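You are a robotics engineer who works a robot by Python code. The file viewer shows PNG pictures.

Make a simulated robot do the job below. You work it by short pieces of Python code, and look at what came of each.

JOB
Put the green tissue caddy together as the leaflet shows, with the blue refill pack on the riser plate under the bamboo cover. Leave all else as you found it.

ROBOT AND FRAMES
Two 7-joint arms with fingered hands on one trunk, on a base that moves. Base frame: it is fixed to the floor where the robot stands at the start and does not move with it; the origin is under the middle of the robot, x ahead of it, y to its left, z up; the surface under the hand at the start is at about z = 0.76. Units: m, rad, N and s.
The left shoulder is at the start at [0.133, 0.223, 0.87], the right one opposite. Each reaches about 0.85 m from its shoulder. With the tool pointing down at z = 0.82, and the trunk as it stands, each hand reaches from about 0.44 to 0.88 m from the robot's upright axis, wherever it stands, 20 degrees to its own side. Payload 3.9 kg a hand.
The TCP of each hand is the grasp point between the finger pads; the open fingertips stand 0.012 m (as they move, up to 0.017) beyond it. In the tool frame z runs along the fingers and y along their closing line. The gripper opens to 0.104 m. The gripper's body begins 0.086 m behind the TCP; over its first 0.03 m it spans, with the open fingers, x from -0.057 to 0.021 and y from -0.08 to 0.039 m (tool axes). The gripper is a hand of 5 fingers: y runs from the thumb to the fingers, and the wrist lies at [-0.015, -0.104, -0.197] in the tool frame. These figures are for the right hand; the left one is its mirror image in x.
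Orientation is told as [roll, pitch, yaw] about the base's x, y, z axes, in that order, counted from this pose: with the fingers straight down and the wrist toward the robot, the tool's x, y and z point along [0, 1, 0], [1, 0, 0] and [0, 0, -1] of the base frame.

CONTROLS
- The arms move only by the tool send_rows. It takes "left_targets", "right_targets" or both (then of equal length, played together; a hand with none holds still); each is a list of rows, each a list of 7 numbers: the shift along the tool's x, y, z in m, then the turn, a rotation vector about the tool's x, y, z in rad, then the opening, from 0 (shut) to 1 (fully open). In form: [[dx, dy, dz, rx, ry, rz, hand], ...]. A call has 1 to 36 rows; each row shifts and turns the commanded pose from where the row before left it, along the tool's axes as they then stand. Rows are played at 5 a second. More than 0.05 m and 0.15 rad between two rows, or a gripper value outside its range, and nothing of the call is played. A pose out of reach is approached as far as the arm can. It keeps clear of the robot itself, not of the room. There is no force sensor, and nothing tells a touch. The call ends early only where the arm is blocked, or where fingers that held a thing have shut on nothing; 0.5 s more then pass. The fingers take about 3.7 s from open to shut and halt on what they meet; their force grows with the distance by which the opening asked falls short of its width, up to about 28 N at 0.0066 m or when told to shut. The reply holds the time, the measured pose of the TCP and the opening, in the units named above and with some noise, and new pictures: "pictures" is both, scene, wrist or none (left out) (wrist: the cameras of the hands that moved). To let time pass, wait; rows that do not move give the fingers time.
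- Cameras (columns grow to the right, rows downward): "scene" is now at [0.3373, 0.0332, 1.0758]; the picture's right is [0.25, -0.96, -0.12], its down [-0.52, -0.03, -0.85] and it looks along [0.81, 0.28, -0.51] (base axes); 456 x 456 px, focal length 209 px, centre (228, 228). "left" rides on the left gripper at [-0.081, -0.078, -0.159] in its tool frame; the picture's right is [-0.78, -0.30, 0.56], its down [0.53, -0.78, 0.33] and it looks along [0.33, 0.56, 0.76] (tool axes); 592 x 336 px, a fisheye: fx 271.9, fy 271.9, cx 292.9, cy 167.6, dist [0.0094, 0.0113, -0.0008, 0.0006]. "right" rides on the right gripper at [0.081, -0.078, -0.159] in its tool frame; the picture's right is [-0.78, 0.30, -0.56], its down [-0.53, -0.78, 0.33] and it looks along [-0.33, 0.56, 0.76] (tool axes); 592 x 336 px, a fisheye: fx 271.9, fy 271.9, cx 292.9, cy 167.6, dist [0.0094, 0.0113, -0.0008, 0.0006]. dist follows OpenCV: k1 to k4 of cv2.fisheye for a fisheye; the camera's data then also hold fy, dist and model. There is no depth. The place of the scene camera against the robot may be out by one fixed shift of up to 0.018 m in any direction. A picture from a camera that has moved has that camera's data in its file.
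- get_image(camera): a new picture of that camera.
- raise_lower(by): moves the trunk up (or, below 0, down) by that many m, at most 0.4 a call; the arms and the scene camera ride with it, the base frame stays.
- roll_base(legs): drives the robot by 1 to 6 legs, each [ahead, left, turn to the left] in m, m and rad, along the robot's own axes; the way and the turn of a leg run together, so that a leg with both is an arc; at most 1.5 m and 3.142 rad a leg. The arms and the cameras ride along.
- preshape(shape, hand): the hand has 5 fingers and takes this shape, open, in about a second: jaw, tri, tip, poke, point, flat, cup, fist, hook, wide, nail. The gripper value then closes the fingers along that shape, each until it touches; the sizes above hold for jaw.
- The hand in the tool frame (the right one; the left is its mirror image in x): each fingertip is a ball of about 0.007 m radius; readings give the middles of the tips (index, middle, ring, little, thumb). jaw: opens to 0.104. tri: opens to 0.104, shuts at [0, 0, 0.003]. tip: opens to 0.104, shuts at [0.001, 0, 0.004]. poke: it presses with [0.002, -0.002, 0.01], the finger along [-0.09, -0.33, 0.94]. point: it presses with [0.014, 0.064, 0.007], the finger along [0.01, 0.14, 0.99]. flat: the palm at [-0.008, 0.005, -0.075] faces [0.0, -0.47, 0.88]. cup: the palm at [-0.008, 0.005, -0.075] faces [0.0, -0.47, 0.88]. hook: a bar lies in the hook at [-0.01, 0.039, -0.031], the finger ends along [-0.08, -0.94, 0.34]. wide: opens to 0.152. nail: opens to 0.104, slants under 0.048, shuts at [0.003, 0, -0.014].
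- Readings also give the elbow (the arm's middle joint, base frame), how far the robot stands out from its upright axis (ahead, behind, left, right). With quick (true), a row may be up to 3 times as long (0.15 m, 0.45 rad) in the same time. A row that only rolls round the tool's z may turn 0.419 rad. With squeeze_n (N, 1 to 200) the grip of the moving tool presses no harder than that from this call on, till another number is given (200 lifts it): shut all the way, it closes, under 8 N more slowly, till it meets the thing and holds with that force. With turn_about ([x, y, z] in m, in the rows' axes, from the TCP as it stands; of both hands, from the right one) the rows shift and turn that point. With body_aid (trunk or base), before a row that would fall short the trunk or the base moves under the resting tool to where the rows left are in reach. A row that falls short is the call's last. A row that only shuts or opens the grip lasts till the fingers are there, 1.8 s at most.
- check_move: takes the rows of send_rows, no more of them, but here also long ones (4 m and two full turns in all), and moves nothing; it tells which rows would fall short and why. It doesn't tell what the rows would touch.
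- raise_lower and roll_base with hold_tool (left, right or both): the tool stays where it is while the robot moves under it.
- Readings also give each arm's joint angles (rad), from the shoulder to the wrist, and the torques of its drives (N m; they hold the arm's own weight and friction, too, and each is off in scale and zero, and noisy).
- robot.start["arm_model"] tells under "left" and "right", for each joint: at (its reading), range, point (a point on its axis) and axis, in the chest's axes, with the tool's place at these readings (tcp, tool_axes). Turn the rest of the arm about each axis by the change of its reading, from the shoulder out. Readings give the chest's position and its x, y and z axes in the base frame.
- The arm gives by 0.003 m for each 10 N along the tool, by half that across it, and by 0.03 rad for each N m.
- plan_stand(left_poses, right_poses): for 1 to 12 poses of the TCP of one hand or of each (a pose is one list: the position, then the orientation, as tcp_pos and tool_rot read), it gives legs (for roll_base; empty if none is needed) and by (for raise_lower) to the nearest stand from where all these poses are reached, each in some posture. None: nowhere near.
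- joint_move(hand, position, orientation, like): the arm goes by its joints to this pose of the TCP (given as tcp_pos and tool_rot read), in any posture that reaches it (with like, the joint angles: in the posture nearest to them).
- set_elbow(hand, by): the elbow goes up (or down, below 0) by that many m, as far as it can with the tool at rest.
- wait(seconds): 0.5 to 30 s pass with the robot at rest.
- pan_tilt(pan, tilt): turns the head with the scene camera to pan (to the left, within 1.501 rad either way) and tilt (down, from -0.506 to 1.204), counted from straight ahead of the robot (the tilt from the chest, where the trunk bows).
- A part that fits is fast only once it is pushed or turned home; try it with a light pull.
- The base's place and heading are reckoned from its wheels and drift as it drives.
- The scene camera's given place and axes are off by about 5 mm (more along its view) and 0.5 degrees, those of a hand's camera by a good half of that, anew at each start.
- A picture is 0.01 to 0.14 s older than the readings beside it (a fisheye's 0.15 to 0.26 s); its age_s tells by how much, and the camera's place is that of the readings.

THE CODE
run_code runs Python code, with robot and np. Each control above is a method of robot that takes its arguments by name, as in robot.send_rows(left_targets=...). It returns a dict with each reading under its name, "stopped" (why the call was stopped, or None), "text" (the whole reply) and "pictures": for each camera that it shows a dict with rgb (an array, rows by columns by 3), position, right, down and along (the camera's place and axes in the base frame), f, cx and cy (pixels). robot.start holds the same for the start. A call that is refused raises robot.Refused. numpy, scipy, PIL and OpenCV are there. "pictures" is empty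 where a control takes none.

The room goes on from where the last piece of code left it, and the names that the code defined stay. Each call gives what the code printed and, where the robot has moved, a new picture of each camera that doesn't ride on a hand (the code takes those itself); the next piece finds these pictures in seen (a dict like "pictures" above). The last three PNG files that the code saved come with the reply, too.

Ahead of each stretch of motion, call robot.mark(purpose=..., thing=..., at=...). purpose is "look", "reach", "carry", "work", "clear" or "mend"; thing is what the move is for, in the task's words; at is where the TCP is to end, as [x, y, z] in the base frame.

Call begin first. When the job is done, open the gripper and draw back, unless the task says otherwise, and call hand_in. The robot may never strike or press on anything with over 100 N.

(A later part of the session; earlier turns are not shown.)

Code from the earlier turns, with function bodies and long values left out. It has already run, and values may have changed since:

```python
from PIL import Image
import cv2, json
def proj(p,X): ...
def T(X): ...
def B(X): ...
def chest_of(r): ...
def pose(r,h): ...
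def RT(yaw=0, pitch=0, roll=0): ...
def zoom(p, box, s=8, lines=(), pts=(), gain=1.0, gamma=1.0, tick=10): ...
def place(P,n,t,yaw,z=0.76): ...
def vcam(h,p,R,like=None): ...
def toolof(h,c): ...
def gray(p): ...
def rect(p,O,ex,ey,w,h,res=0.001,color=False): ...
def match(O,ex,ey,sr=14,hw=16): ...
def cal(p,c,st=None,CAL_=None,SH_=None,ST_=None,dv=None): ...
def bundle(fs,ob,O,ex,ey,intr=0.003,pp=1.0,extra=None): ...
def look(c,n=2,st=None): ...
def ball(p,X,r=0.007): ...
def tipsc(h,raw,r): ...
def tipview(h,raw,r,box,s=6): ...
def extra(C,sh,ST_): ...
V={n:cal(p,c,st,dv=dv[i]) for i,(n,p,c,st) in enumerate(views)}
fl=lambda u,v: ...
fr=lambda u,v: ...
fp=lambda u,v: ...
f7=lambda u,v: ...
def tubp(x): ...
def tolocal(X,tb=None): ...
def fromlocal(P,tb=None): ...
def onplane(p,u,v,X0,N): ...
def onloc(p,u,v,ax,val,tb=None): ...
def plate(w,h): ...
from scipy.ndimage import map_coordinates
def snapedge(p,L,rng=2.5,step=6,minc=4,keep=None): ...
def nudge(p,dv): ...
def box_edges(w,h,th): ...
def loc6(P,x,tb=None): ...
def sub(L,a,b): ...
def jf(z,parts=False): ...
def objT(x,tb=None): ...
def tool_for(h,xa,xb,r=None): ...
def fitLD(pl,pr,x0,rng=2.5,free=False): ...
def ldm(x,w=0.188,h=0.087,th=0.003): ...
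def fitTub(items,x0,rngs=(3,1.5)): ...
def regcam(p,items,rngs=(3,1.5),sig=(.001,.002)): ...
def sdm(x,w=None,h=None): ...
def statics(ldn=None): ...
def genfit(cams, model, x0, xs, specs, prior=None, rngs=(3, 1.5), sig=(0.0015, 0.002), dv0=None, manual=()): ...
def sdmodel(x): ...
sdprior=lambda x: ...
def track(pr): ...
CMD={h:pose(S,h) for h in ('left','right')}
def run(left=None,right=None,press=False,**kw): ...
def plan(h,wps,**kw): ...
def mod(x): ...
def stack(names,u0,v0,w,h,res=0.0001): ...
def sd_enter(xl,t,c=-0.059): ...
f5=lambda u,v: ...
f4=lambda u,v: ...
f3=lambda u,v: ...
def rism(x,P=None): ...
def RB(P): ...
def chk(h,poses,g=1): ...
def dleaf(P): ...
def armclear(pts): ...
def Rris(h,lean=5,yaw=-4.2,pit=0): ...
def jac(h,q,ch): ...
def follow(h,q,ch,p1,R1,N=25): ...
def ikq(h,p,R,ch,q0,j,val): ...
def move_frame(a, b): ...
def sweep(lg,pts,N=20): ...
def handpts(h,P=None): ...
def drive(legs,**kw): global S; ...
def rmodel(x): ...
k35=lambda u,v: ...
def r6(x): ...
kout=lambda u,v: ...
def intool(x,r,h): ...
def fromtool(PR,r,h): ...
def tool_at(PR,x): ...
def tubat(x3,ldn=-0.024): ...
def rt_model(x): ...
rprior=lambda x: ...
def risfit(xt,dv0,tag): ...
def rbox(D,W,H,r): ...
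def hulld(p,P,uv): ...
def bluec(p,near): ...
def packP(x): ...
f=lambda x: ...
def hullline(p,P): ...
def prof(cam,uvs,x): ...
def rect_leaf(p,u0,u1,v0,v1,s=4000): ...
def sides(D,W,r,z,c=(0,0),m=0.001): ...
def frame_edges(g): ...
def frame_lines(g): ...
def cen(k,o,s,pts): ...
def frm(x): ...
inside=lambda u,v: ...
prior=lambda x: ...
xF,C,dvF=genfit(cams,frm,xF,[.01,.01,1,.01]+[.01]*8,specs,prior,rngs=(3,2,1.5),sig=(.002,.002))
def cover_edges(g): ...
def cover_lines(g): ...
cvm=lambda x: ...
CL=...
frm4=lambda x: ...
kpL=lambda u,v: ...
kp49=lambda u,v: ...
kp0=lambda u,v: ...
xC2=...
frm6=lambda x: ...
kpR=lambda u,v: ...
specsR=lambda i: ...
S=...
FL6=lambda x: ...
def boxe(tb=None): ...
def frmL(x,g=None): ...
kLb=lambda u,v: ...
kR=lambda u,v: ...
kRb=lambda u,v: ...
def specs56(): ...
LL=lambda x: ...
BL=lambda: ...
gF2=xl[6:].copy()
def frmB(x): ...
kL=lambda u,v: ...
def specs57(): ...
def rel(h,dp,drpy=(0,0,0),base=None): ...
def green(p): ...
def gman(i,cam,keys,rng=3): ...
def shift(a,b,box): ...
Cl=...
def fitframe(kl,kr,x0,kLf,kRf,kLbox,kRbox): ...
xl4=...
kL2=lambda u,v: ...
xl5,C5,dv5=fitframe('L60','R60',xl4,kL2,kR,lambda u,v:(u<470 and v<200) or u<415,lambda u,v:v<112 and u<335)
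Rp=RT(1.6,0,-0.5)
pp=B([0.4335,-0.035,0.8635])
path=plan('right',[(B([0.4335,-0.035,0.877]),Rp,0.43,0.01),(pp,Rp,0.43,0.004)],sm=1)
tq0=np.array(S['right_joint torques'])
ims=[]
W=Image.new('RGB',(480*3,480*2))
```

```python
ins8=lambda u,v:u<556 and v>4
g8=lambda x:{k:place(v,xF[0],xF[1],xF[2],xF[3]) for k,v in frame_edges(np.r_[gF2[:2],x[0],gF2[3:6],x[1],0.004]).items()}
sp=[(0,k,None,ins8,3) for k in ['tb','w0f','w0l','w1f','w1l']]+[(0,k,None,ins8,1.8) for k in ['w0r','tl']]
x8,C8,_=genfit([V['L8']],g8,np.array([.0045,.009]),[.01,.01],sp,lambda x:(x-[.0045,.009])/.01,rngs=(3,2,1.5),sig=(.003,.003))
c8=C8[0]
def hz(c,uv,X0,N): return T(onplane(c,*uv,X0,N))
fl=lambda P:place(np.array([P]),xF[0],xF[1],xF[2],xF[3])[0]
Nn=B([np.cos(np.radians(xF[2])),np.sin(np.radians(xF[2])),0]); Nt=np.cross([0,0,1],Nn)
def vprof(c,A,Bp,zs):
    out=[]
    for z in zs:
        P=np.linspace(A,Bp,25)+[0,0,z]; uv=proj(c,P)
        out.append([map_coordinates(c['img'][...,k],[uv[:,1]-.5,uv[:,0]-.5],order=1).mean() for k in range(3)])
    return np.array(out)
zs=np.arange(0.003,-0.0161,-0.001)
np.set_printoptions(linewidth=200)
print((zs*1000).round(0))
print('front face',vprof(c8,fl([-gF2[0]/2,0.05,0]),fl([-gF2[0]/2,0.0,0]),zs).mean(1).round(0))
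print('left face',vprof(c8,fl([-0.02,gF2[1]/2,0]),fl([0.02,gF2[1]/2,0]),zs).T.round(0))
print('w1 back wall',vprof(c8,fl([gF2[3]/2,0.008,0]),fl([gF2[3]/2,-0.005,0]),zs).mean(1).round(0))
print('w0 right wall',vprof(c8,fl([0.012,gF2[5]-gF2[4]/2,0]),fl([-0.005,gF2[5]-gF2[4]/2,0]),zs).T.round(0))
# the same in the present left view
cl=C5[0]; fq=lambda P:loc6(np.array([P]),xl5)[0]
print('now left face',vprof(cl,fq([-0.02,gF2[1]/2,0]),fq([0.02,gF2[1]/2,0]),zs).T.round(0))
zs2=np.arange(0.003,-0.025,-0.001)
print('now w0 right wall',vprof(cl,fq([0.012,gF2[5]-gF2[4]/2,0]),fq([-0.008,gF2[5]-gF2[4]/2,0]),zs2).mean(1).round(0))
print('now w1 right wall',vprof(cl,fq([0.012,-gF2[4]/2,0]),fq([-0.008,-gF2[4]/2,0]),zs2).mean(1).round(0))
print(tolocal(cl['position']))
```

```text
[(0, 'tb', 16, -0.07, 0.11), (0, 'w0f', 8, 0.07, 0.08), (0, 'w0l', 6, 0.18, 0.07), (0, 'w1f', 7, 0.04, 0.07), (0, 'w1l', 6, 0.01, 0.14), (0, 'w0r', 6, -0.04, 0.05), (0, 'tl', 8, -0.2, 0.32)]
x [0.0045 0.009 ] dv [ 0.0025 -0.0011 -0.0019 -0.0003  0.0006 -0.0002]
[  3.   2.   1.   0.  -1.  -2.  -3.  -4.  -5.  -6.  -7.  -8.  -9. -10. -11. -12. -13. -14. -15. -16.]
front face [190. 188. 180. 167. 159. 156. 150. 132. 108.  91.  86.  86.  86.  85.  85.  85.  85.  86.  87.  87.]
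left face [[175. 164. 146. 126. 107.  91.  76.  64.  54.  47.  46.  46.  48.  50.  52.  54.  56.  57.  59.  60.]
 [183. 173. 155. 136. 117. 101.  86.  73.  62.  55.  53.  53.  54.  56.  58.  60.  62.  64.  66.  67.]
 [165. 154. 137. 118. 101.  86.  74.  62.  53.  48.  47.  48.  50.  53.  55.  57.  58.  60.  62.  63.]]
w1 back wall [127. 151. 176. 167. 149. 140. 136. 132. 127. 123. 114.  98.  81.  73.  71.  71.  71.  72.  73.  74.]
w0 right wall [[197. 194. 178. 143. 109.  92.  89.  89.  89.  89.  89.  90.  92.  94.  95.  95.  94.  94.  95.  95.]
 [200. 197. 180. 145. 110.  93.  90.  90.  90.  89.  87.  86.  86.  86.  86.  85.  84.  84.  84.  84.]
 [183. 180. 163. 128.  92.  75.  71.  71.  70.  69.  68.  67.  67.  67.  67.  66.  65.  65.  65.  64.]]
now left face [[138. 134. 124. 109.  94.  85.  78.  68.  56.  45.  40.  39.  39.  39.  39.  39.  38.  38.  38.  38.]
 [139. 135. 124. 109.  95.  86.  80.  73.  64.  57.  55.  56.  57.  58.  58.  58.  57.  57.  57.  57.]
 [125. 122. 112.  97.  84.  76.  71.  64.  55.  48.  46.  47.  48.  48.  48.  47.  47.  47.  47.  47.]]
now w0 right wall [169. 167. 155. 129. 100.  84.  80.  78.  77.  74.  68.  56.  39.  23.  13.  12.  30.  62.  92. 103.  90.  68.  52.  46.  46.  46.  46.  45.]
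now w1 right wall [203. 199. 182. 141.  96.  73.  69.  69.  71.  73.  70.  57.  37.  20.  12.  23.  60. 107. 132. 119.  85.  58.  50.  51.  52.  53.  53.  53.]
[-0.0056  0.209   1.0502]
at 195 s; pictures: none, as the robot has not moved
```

```python
def rectz(c,n0,n1,t0,t1,z,s=8000,gamma=.7):
    Tt,Nn_=np.meshgrid(np.arange(t1,t0,-1/s),np.arange(n1,n0,-1/s))
    X=fromlocal(np.c_[Nn_.ravel(),Tt.ravel(),np.full(Nn_.size,z)]); uv=proj(c,X).astype(np.float32)-.5
    a=cv2.remap(c['img'].astype(np.float32),uv[:,0].reshape(Tt.shape),uv[:,1].reshape(Tt.shape),cv2.INTER_CUBIC)
    return Image.fromarray((255*np.clip(a/255,0,1)**gamma).astype(np.uint8))
def tprof(c,n0,n1,ts,z=0.8535):
    return np.array([[map_coordinates(c['img'][...,k],(proj(c,fromlocal(np.c_[np.linspace(n0,n1,30),np.full(30,t),np.full(30,z)]))[:,::-1]-.5).T,order=1).mean() for k in range(3)] for t in ts])
ims=[rectz(c,-0.10,0.03,0.08,0.11,0.8535) for c in (Cl[0],C5[0],C5[1])]
W=Image.new('RGB',(sum(i.width+10 for i in ims),ims[0].height)); x=0
for im in ims: W.paste(im,(x,0)); x+=im.width+10
W.save('a.png')
ts=np.arange(0.091,0.1021,0.0005); print((ts*1000).round(1))
for nm,c in (('L53',Cl[0]),('L60',C5[0]),('R60',C5[1])):
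    for a,b in ((-0.078,-0.06),(-0.06,-0.042),(-0.012,0.006),(0.02,0.04)):
        print(nm,a,tprof(c,a,b,ts)[:,1].round(0))
print(tolocal(C5[1]['position']))
```

```text
[ 91.   91.5  92.   92.5  93.   93.5  94.   94.5  95.   95.5  96.   96.5  97.   97.5  98.   98.5  99.   99.5 100.  100.5 101.  101.5 102. ]
L53 -0.078 [ 21.  21.  20.  20.  20.  23.  34.  55.  81. 104. 115. 109.  91.  71.  58.  53.  53.  54.  54.  54.  53.  53.  53.]
L53 -0.06 [ 18.  18.  18.  18.  19.  23.  35.  55.  80. 103. 114. 109.  94.  75.  61.  54.  52.  52.  52.  52.  52.  52.  52.]
L53 -0.012 [26. 24. 23. 22. 22. 26. 35. 52. 71. 87. 95. 93. 85. 74. 64. 58. 55. 54. 54. 54. 54. 54. 53.]
L53 0.02 [ 47.  45.  42.  39.  37.  38.  45.  59.  77.  92. 100.  98.  89.  76.  65.  56.  52.  51.  51.  51.  51.  51.  51.]
L60 -0.078 [139. 139. 138. 135. 129. 119. 106.  95.  88.  83.  77.  68.  60.  55.  54.  56.  57.  58.  58.  58.  57.  57.  57.]
L60 -0.06 [142. 141. 141. 139. 133. 123. 109.  97.  88.  83.  79.  72.  65.  58.  55.  55.  56.  57.  57.  57.  57.  57.  57.]
L60 -0.012 [27. 26. 24. 22. 22. 23. 30. 44. 61. 76. 84. 83. 76. 67. 60. 57. 55. 55. 56. 56. 56. 56. 56.]
L60 0.02 [ 51.  49.  46.  43.  42.  45.  54.  70.  87.  99. 102.  97.  85.  73.  63.  58.  55.  55.  55.  55.  55.  55.  55.]
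R60 -0.078 [155. 152. 151. 151. 150. 150. 150. 149. 149. 149. 149. 150. 152. 151. 140. 111.  77.  57.  52.  54.  56.  57.  57.]
R60 -0.06 [157. 150. 149. 150. 150. 150. 150. 149. 149. 149. 149. 150. 150. 149. 140. 117.  87.  63.  54.  54.  56.  57.  57.]
R60 -0.012 [ 14.  18.  26.  39.  57.  76.  94. 108. 117. 121. 116. 104.  88.  75.  67.  64.  63.  63.  62.  62.  63.  63.  63.]
R60 0.02 [ 37.  41.  49.  61.  75.  91. 104. 116. 124. 126. 121. 110.  99.  90.  85.  83.  82.  82.  81.  81.  81.  81.  81.]
[-0.136   0.0812  1.0336]
at 195 s; pictures: a.png
```

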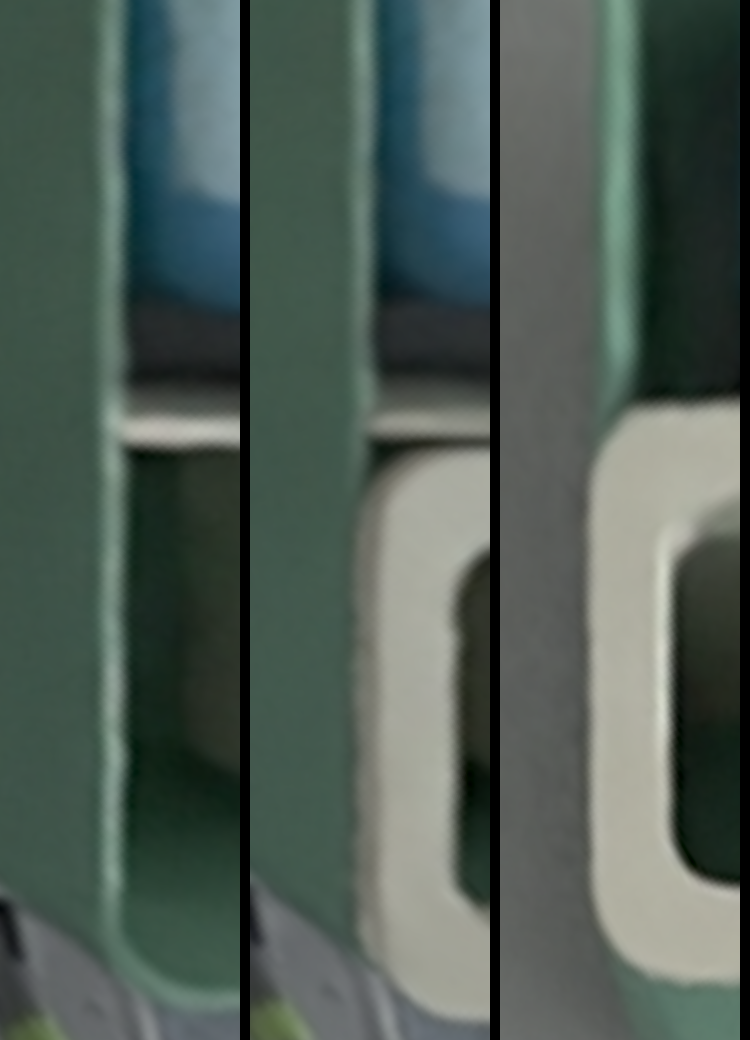

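```python
pa,Ra=rel('right',[0,0,0.003]); pb,Rb_=rel('right',[-0.003,0,0.003],(0,0,-0.5))
pm0=pose(S,'right')[0]
run(right=plan('right',[(pa,Ra,None,0.003,1),(pb,Rb_,None,0.001,1.5)],sm=1),press=True)
print('moved',T(pose(S,'right')[0]-pm0),S['right_fingertips'],np.array(S['right_joint torques'])-tq0)
V['R62']=look('right',2); V['L62']=look('left',2)
def rep(a,b):
    print('frame L',shift(a,b,(435,235,505,305)),'frame R',shift(a,b,(497,165,548,205)),'box far',shift(a,b,(315,85,440,200)),'box near',shift(a,b,(385,290,440,332)),'leaf',shift(a,b,(80,30,260,110)))
rep('L60','L61'); rep('L60','L62')
zoom(V['L62'],(400,150,560,325),6,tick=20,gamma=.6).save('c.png')
zoom(V['R62'],(130,30,390,320),4,tick=20,gamma=.8).save('a.png')
```

```text
t 196.3 stopped None
left tcp(T) [0.5438 0.1262 0.8736] rpy(T) [-34.89   0.11 -19.98] w 0.0833 q [0.937, 0.44, -1.126, 1.018, 1.78, -0.859, -0.262] elb [0.1968 0.3293 1.0942]
right tcp(T) [ 0.4326 -0.0352  0.8702] rpy(T) [-0.4  -0.46  1.16] w 0.0454 q [0.243, 0.188, -0.775, 1.991, -0.257, -1.686, 0.969] elb [ 0.2088 -0.3081  0.9542]
base [ 0.037  -0.0774] 15.43 trunk [-0.38, 0.012] out [0.622, 0.31, 0.424, 0.34]
right meas-cmd mm [ 2.1 -0.1  3.7] deg [ 0.11 -0.46  0.06]
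moved [-0.0019 -0.0012 -0.0001] [[0.0095, 0.0297, 0.0042], [-0.0088, 0.0295, 0.0027], [-0.0244, -0.007, -0.0548], [-0.0365, -0.0083, -0.0621], [-0.0004, -0.0292, 0.0018]] [-3.6   1.95 -0.89 -3.41  0.79 -0.59 -0.15]
frame L [-2.3  -0.03] frame R [-1.67  0.5 ] box far [-0.86 -0.18] box near [-0.47 -0.43] leaf [-0.38  0.38]
frame L [-1.6   0.15] frame R [-1.29  0.7 ] box far [-0.46 -0.09] box near [-0.11 -0.36] leaf [-0.12  0.26]
at 196 s; pictures: scene, c.png, a.png
```

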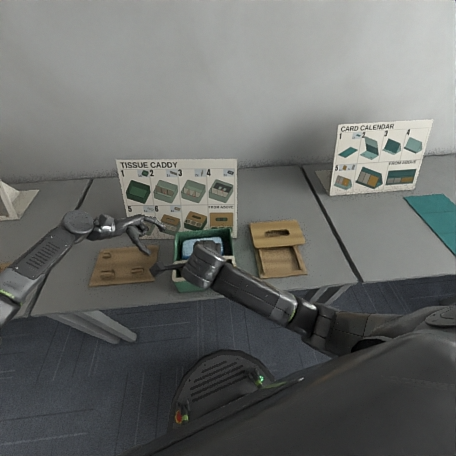

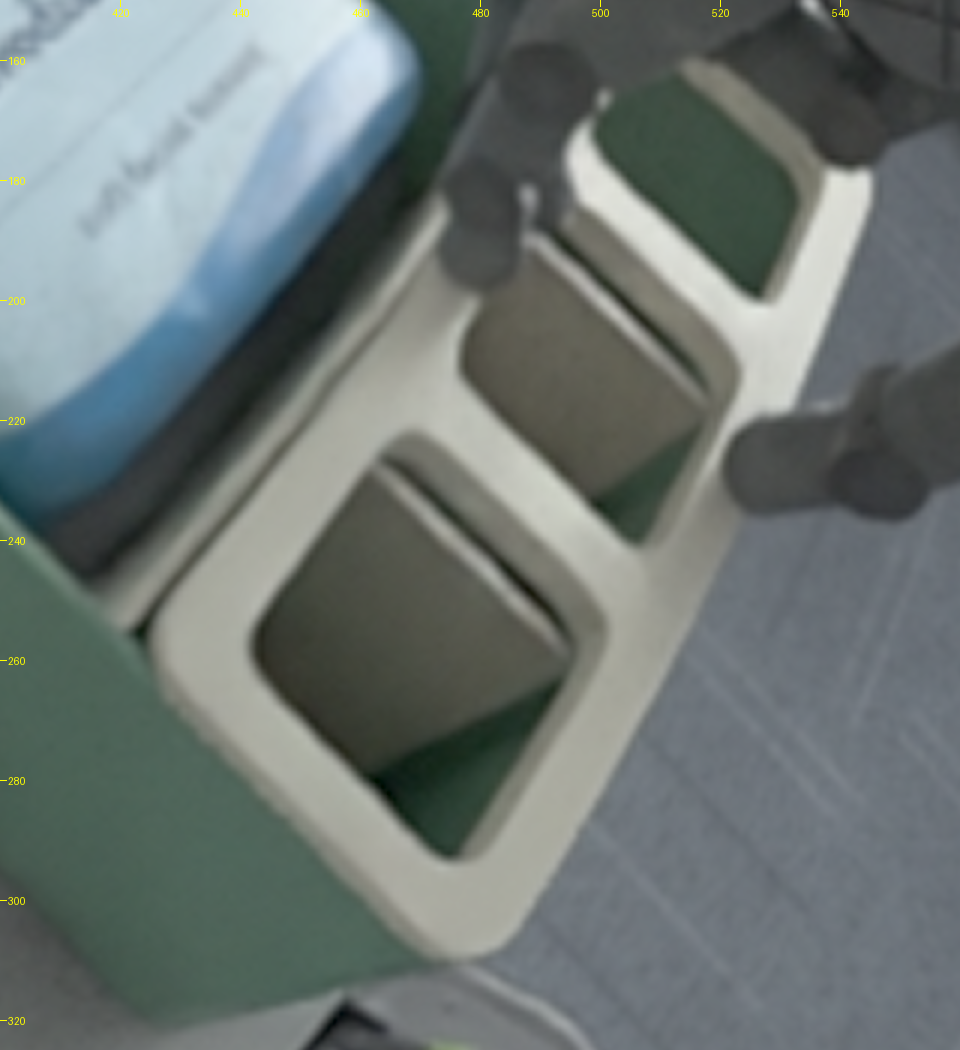

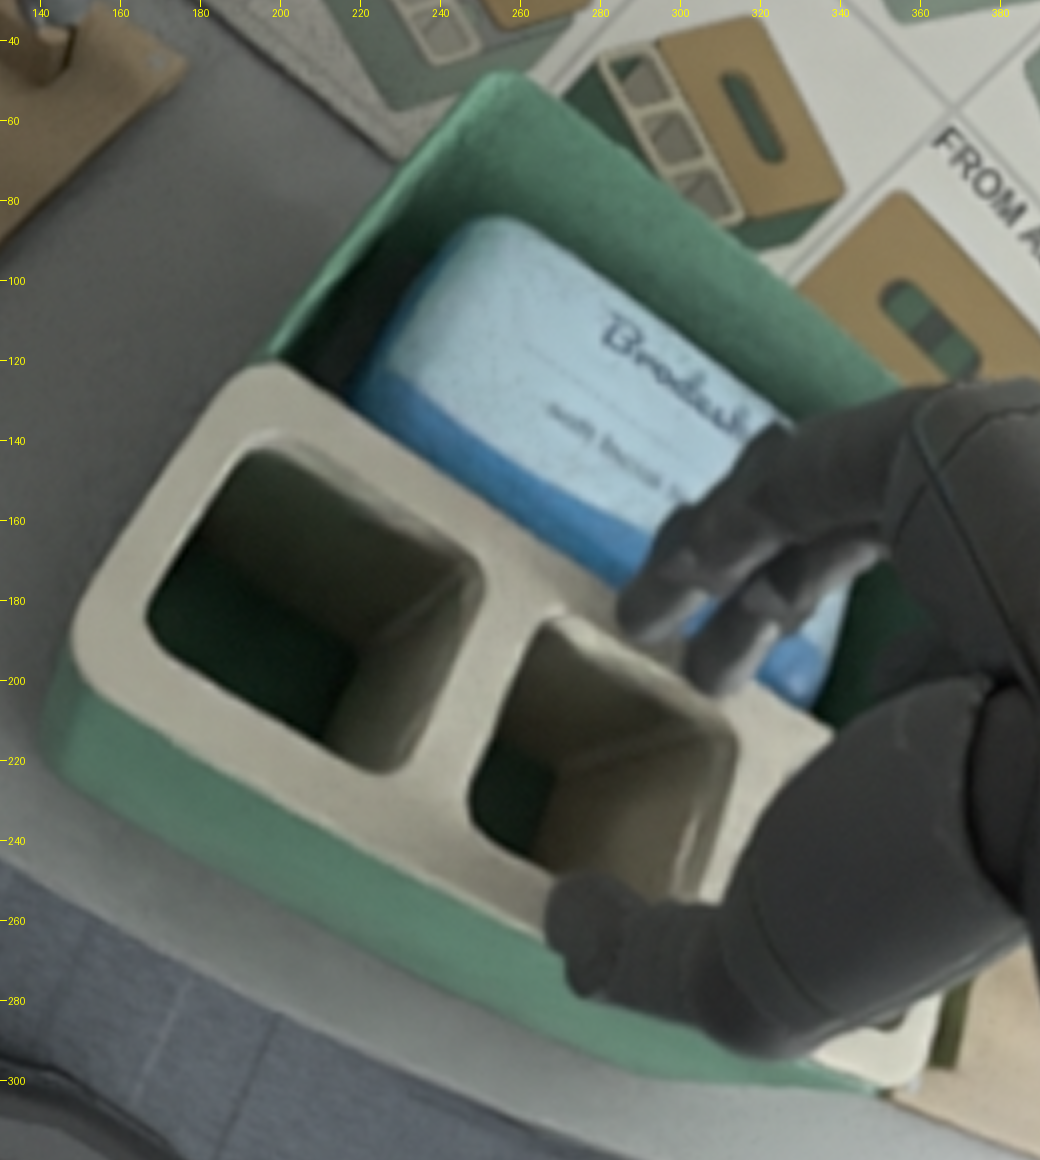

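```python
kL3=lambda u,v:(v>205 or (u>500 and v>180)) and not(u>516 and 208<v<242)
kR3=lambda u,v:(u<255 or (u<275 and v<248) or (u<312 and 208<v<248) or (u>345 and v>290))
xl6,C6,dv6=fitframe('L62','R62',xl5-[0,0,0.0015,0,0,0],kL3,kR3,lambda u,v:(u<470 and v<170) or u<415,lambda u,v:v<112 and u<335)
def edges_t(cL,cR,na=(-0.075,-0.045),nb=(-0.010,0.03)):
    ts=np.arange(0.090,0.1031,0.0005); print((ts*1000).round(1))
    for nm,c in (('L',cL),('R',cR)):
        for a,b in (na,nb): print(nm,a,tprof(c,a,b,ts)[:,1].round(0))
edges_t(*C6)
ims=[rectz(c,-0.105,0.01,0.04,0.11,0.8535,s=5000) for c in (Cl[0],C5[0],C6[0],C5[1],C6[1])]
W=Image.new('RGB',(360*3,580*2))
for i,im in zip((0,1,2,4,5),ims): W.paste(im,(360*(i%3),580*(i//3)))
W.save('a.png')
for cl,x in ((C5[0],xl5),(C6[0],xl6)):
    fq=lambda P:loc6(np.array([P]),x)[0]
    print('w0 right wall',vprof(cl,fq([0.012,gF2[5]-gF2[4]/2,0]),fq([-0.008,gF2[5]-gF2[4]/2,0]),zs2).mean(1).round(0))
    print('w1 right wall',vprof(cl,fq([0.008,-gF2[4]/2,0]),fq([-0.008,-gF2[4]/2,0]),zs2).mean(1).round(0))
```

```text
[(0, 'Ol', 20, 0.02, 0.23), (0, 'Ob', 10, 0.0, 0.36)]
x [0.] dv [-0.0007  0.0005 -0.0005 -0.      0.0001  0.002 ]
[(0, 'tf', 23, -0.08, 0.14), (0, 'w0l', 8, -0.18, 0.12), (0, 'w0f', 8, 0.49, 0.11), (0, 'w0b', 8, -0.28, 0.13), (0, 'w1l', 7, 0.16, 0.08), (0, 'w1f', 1, -0.07, 0.0), (0, 'w2l', 7, 0.21, 0.09), (0, 'w0r', 8, -0.1, 0.1), (0, 'w1r', 7, 0.04, 0.14), (0, 'top', 72, -0.05, 0.3), (1, 'tb', 20, 0.01, 0.23), (1, 'tf', 30, 0.29, 0.36), (1, 'tl', 15, 0.08, 0.1), (1, 'w0l', 10, 0.16, 0.13), (1, 'w0f', 13, -0.58, 0.09), (1, 'w0r', 9, -0.33, 0.14), (1, 'w1l', 9, -0.03, 0.22), (1, 'w1f', 3, -0.33, 0.07), (1, 'w1r', 4, 0.04, 0.04), (1, 'Ob', 21, -0.07, 0.44), (1, 'Ol', 7, -0.22, 0.58)]
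x [-0.0597  0.0014  0.8603 -0.4759  0.0971  0.3093] dv [-0.0005  0.0014 -0.0009 -0.0006 -0.0025  0.     -0.0004  0.0023 -0.0006 -0.0049  0.0021  0.0026]
[ 90.   90.5  91.   91.5  92.   92.5  93.   93.5  94.   94.5  95.   95.5  96.   96.5  97.   97.5  98.   98.5  99.   99.5 100.  100.5 101.  101.5 102.  102.5 103. ]
L -0.075 [136. 134. 134. 133. 132. 132. 131. 129. 125. 118. 108.  98.  91.  87.  82.  74.  65.  57.  54.  54.  54.  55.  55.  55.  55.  55.  55.]
L -0.01 [42. 40. 37. 35. 32. 29. 28. 30. 40. 55. 74. 89. 97. 95. 86. 75. 65. 59. 56. 55. 55. 55. 54. 54. 54. 54. 54.]
R -0.075 [146. 154. 147. 141. 140. 140. 140. 141. 141. 140. 140. 140. 140. 140. 141. 141. 134. 114.  83.  58.  49.  50.  52.  53.  53.  54.  54.]
R -0.01 [ 17.  17.  18.  20.  25.  34.  45.  60.  78.  96. 110. 118. 117. 107.  93.  79.  70.  67.  67.  67.  67.  67.  67.  67.  67.  67.  67.]
w0 right wall [169. 167. 155. 129. 100.  84.  80.  78.  77.  74.  68.  56.  39.  23.  13.  12.  30.  62.  92. 103.  90.  68.  52.  46.  46.  46.  46.  45.]
w1 right wall [201. 198. 179. 139.  96.  73.  68.  69.  71.  73.  70.  57.  37.  20.  11.  22.  59. 106. 133. 120.  85.  58.  50.  51.  52.  53.  53.  54.]
w0 right wall [159. 156. 144. 118.  90.  75.  72.  72.  71.  69.  62.  51.  35.  22.  27.  54.  88. 108. 103.  81.  58.  45.  42.  42.  42.  41.  41.  41.]
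w1 right wall [192. 188. 170. 133.  95.  75.  72.  73.  73.  72.  68.  55.  36.  21.  34.  75. 117. 128. 103.  68.  50.  46.  48.  49.  49.  50.  50.  49.]
at 196 s; pictures: a.png
```

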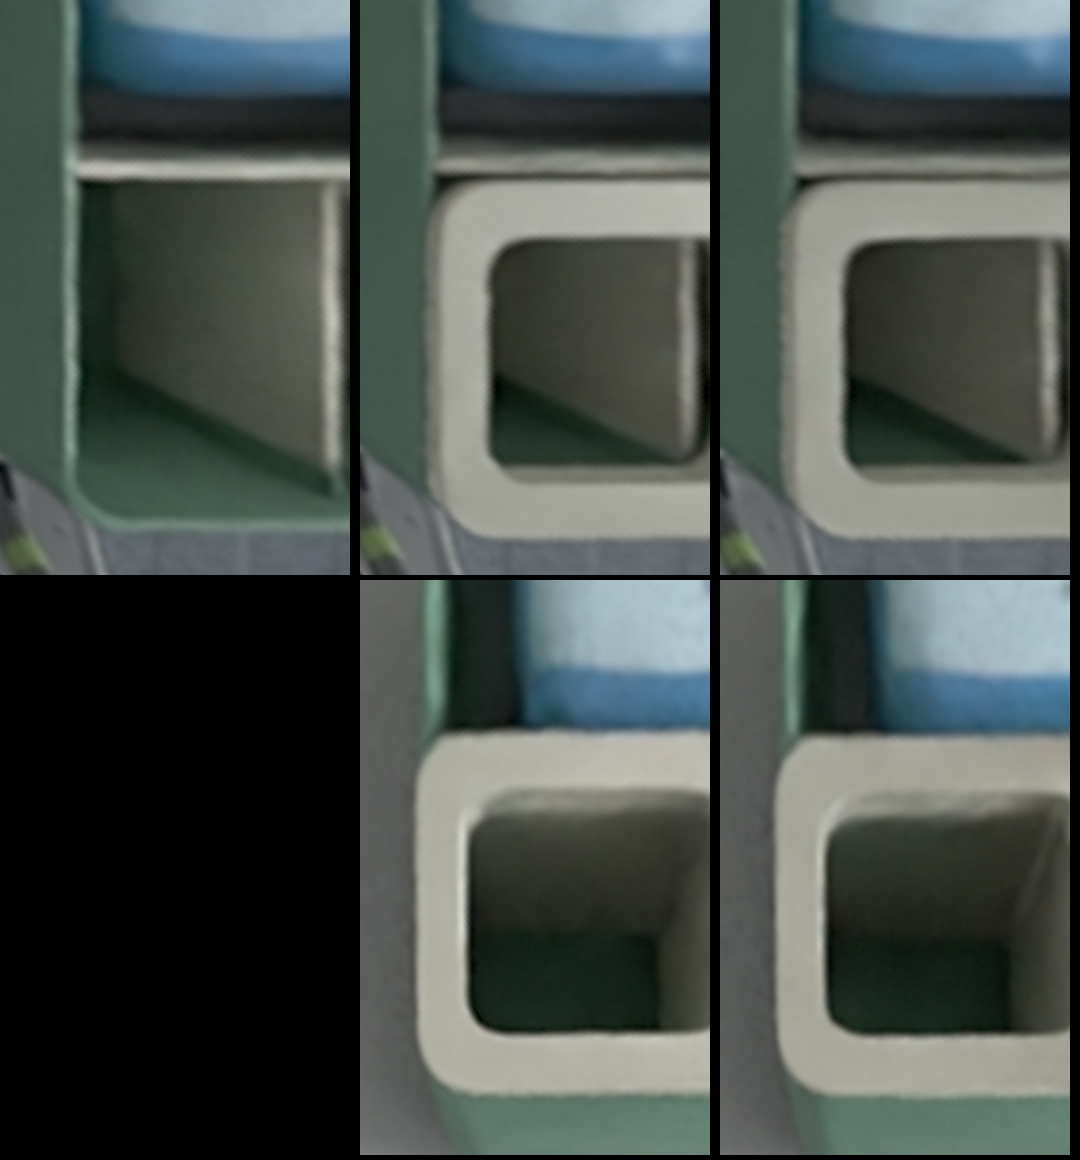

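```python
def gapL(k):
    # distance (in equivalent height) between a bar's top edge and the short divider's top, left camera
    c=nudge(V[k],dv6[:6]); out=[]
    fq=lambda P:loc6(np.array([P]),xl6)[0]; z=np.arange(0.010,-0.030,-0.0001)
    for tt in (gF2[5]-gF2[4]/2,-gF2[4]/2):
        pr=vprof(c,fq([0.006,tt,0]),fq([-0.010,tt,0]),z).mean(1); g=pr[10:]-pr[:-10]
        i=g[:170].argmin(); w=np.clip(-g[:170]+0.6*g[i],0,None); e=(w@z[5:175])/w.sum()
        m=(z<e-0.0115)&(z>e-0.024); j=pr[m].max(); w=np.clip(pr[m]-0.8*j,0,None); out.append(round(float((e-(w@z[m])/w.sum())*1000),2))
    return out
for k in ['L57','L58','L59','L60','L61','L62']: print(k,gapL(k))
J=jac('right',np.array(S['right_joint angles']),chest_of(S))
for d in ([-4.43,2.2,-0.87,-4.88,1.07,-0.77,-0.21],[-3.6,1.95,-0.89,-3.41,0.79,-0.59,-0.15]):
    print(T(np.linalg.lstsq(J[:3].T,np.array(d),rcond=None)[0]))
ims=[rect_leaf(V[k],0.305,0.425,0.185,0.305,6000) for k in ('L60','R49')]
Image.fromarray((255*np.clip(np.hstack(ims)/255,0,1)**.7).astype(np.uint8)).save('a.png')
```

```text
L57 [21.8, 20.67]
L58 [18.27, 18.18]
L59 [15.68, 14.91]
L60 [15.65, 15.02]
L61 [14.63, 13.65]
L62 [14.26, 13.75]
[  2.4437   0.692  -14.4491]
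[  0.7188  -0.3716 -10.1643]
at 196 s; pictures: a.png
```

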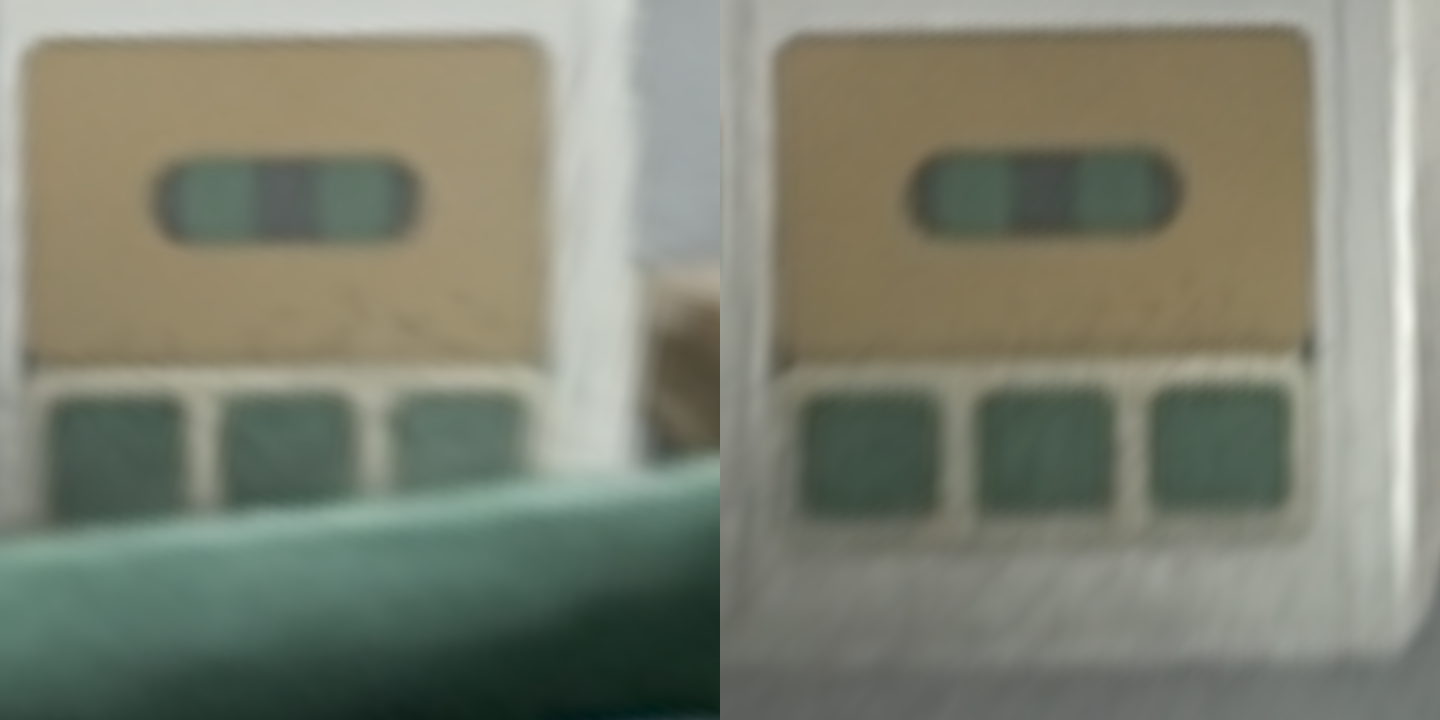

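```python
pb,Rb_=rel('right',[0.002,0,-0.009],(0,0,0.3))
pm0=pose(S,'right')[0]
run(right=plan('right',[(pb,Rb_,None,0.003,1.5)],sm=1),press=True)
d=np.array(S['right_joint torques'])-tq0
print('moved',T(pose(S,'right')[0]-pm0),S['right_fingertips'],T(np.linalg.lstsq(J[:3].T,d,rcond=None)[0]))
V['R63']=look('right',2); V['L63']=look('left',2)
print(gapL('L63')); rep('L62','L63')
zoom(V['L63'],(400,150,560,325),6,tick=20,gamma=.6).save('c.png')
zoom(V['R63'],(130,30,390,320),4,tick=20,gamma=.8).save('a.png')
```

```text
t 197.8 stopped None
left tcp(T) [0.5441 0.1257 0.8743] rpy(T) [-34.89   0.06 -19.98] w 0.0833 q [0.935, 0.44, -1.126, 1.018, 1.78, -0.859, -0.262] elb [0.1968 0.3293 1.0942]
right tcp(T) [ 0.4345 -0.0335  0.8699] rpy(T) [0.23 0.   1.68] w 0.0454 q [0.248, 0.19, -0.761, 1.984, -0.232, -1.674, 0.958] elb [ 0.2084 -0.3053  0.9545]
base [ 0.037  -0.0774] 15.43 trunk [-0.38, 0.012] out [0.621, 0.311, 0.425, 0.34]
right meas-cmd mm [ 2.   1.5 12.4] deg [0.73 0.02 0.28]
moved [ 0.002   0.0017 -0.0003] [[0.0089, 0.0289, 0.004], [-0.0088, 0.0295, 0.0027], [-0.0244, -0.007, -0.0548], [-0.0365, -0.0083, -0.0621], [0.0002, -0.0312, 0.0029]] [  3.2227  -0.0139 -25.6106]
[14.23, 13.74]
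frame L [-1.29 -0.56] frame R [-0.96 -0.42] box far [-0.85 -0.23] box near [-0.34 -0.42] leaf [-0.36  0.36]
at 198 s; pictures: scene, c.png, a.png
```

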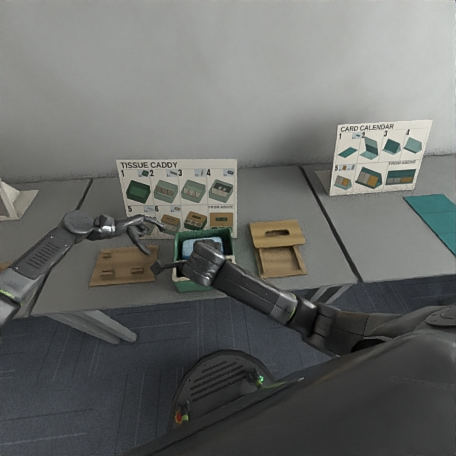

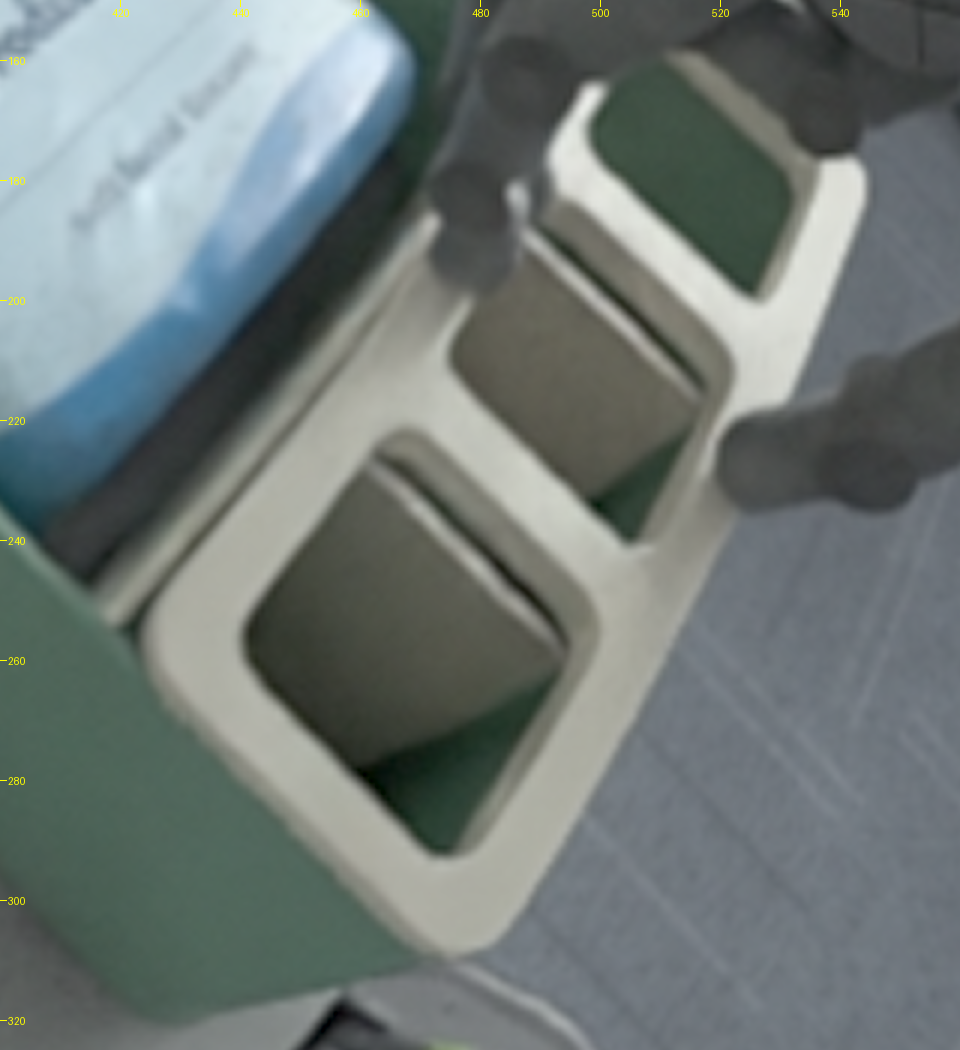

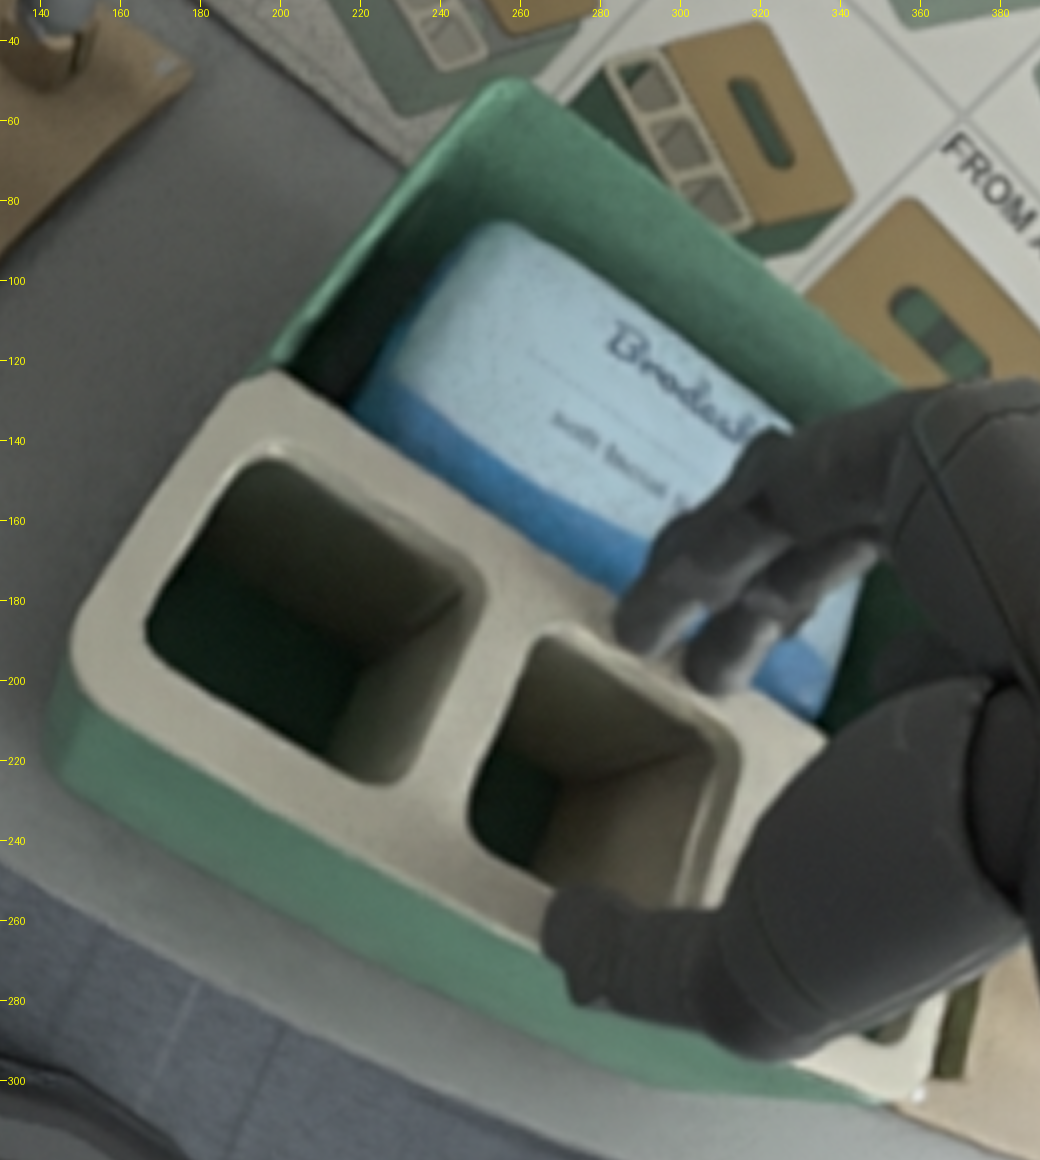

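```python
import linecache
ks=sorted([k for k in linecache.cache if k.startswith('code') and k[4:].isdigit()],key=lambda k:int(k[4:]))
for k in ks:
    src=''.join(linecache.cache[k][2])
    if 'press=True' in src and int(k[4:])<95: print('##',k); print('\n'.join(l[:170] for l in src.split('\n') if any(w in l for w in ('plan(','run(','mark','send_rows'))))
pg=B([0.6325,-0.3125,0.792]); Rg=RT(0.8,0,-1)
robot.mark(purpose='reach',thing='bamboo cover',at=[float(v) for v in pg])
pc,Rc=CMD['right']
path=plan('right',[(pc+[0,0,0.03],None,None,0.012),(B([0.47,-0.12,0.905]),None,0.47,0.03),(B([0.56,-0.29,0.89]),Rg,0.52,0.035),(pg+[0,0,0.032],Rg,0.55,0.025)],sm=3)
dl_=[round(float(dleaf(handpts('right',(p,R))).min()),3) for p,R,g in path]; print(dl_,dleaf(handpts('right',(pg,Rg))).min())
if min(dl_)>0.04:
    run(right=path); print(S['right_fingertips'])
    V['R64']=look('right',3); V['L64']=look('left',3)
    print(gapL('L64'))
    zoom(V['R64'],(0,0,592,336),2,tick=50,lines=CL(xC2)).save('a.png')
    zoom(V['L64'],(300,0,580,330),3.3,tick=20,gamma=.8).save('b.png')
```

```text
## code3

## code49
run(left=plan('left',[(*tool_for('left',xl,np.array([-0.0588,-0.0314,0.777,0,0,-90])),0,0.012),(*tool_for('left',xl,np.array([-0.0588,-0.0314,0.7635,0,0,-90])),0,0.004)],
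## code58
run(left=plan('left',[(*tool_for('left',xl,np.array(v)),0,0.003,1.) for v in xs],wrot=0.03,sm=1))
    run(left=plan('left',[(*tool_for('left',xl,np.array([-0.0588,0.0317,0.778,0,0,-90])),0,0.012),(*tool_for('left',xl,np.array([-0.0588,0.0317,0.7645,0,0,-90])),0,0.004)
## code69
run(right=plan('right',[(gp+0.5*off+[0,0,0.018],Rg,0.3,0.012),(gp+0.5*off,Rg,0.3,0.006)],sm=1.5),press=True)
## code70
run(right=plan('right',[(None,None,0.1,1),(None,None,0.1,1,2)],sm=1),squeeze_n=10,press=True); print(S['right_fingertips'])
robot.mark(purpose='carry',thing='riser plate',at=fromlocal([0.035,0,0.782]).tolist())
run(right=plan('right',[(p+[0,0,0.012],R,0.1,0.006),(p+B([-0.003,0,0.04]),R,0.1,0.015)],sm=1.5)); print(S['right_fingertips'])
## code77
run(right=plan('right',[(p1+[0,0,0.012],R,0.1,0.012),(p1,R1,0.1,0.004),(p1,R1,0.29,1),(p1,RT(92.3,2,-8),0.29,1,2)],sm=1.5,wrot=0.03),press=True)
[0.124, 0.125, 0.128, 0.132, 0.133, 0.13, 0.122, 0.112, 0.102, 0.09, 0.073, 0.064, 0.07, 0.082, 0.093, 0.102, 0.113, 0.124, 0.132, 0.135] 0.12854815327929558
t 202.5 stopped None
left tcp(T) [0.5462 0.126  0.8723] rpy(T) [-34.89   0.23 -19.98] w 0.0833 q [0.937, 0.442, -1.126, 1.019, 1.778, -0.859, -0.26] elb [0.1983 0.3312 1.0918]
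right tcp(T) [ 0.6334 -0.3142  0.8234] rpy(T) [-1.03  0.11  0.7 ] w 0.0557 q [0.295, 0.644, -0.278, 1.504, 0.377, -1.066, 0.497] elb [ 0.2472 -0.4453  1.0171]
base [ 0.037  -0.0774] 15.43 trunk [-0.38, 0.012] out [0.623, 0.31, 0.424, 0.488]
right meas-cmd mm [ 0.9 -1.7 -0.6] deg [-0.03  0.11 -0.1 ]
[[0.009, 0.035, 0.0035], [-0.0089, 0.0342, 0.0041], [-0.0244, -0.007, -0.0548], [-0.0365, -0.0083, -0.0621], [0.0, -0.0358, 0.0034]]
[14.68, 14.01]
at 203 s; pictures: scene, a.png, b.png
```

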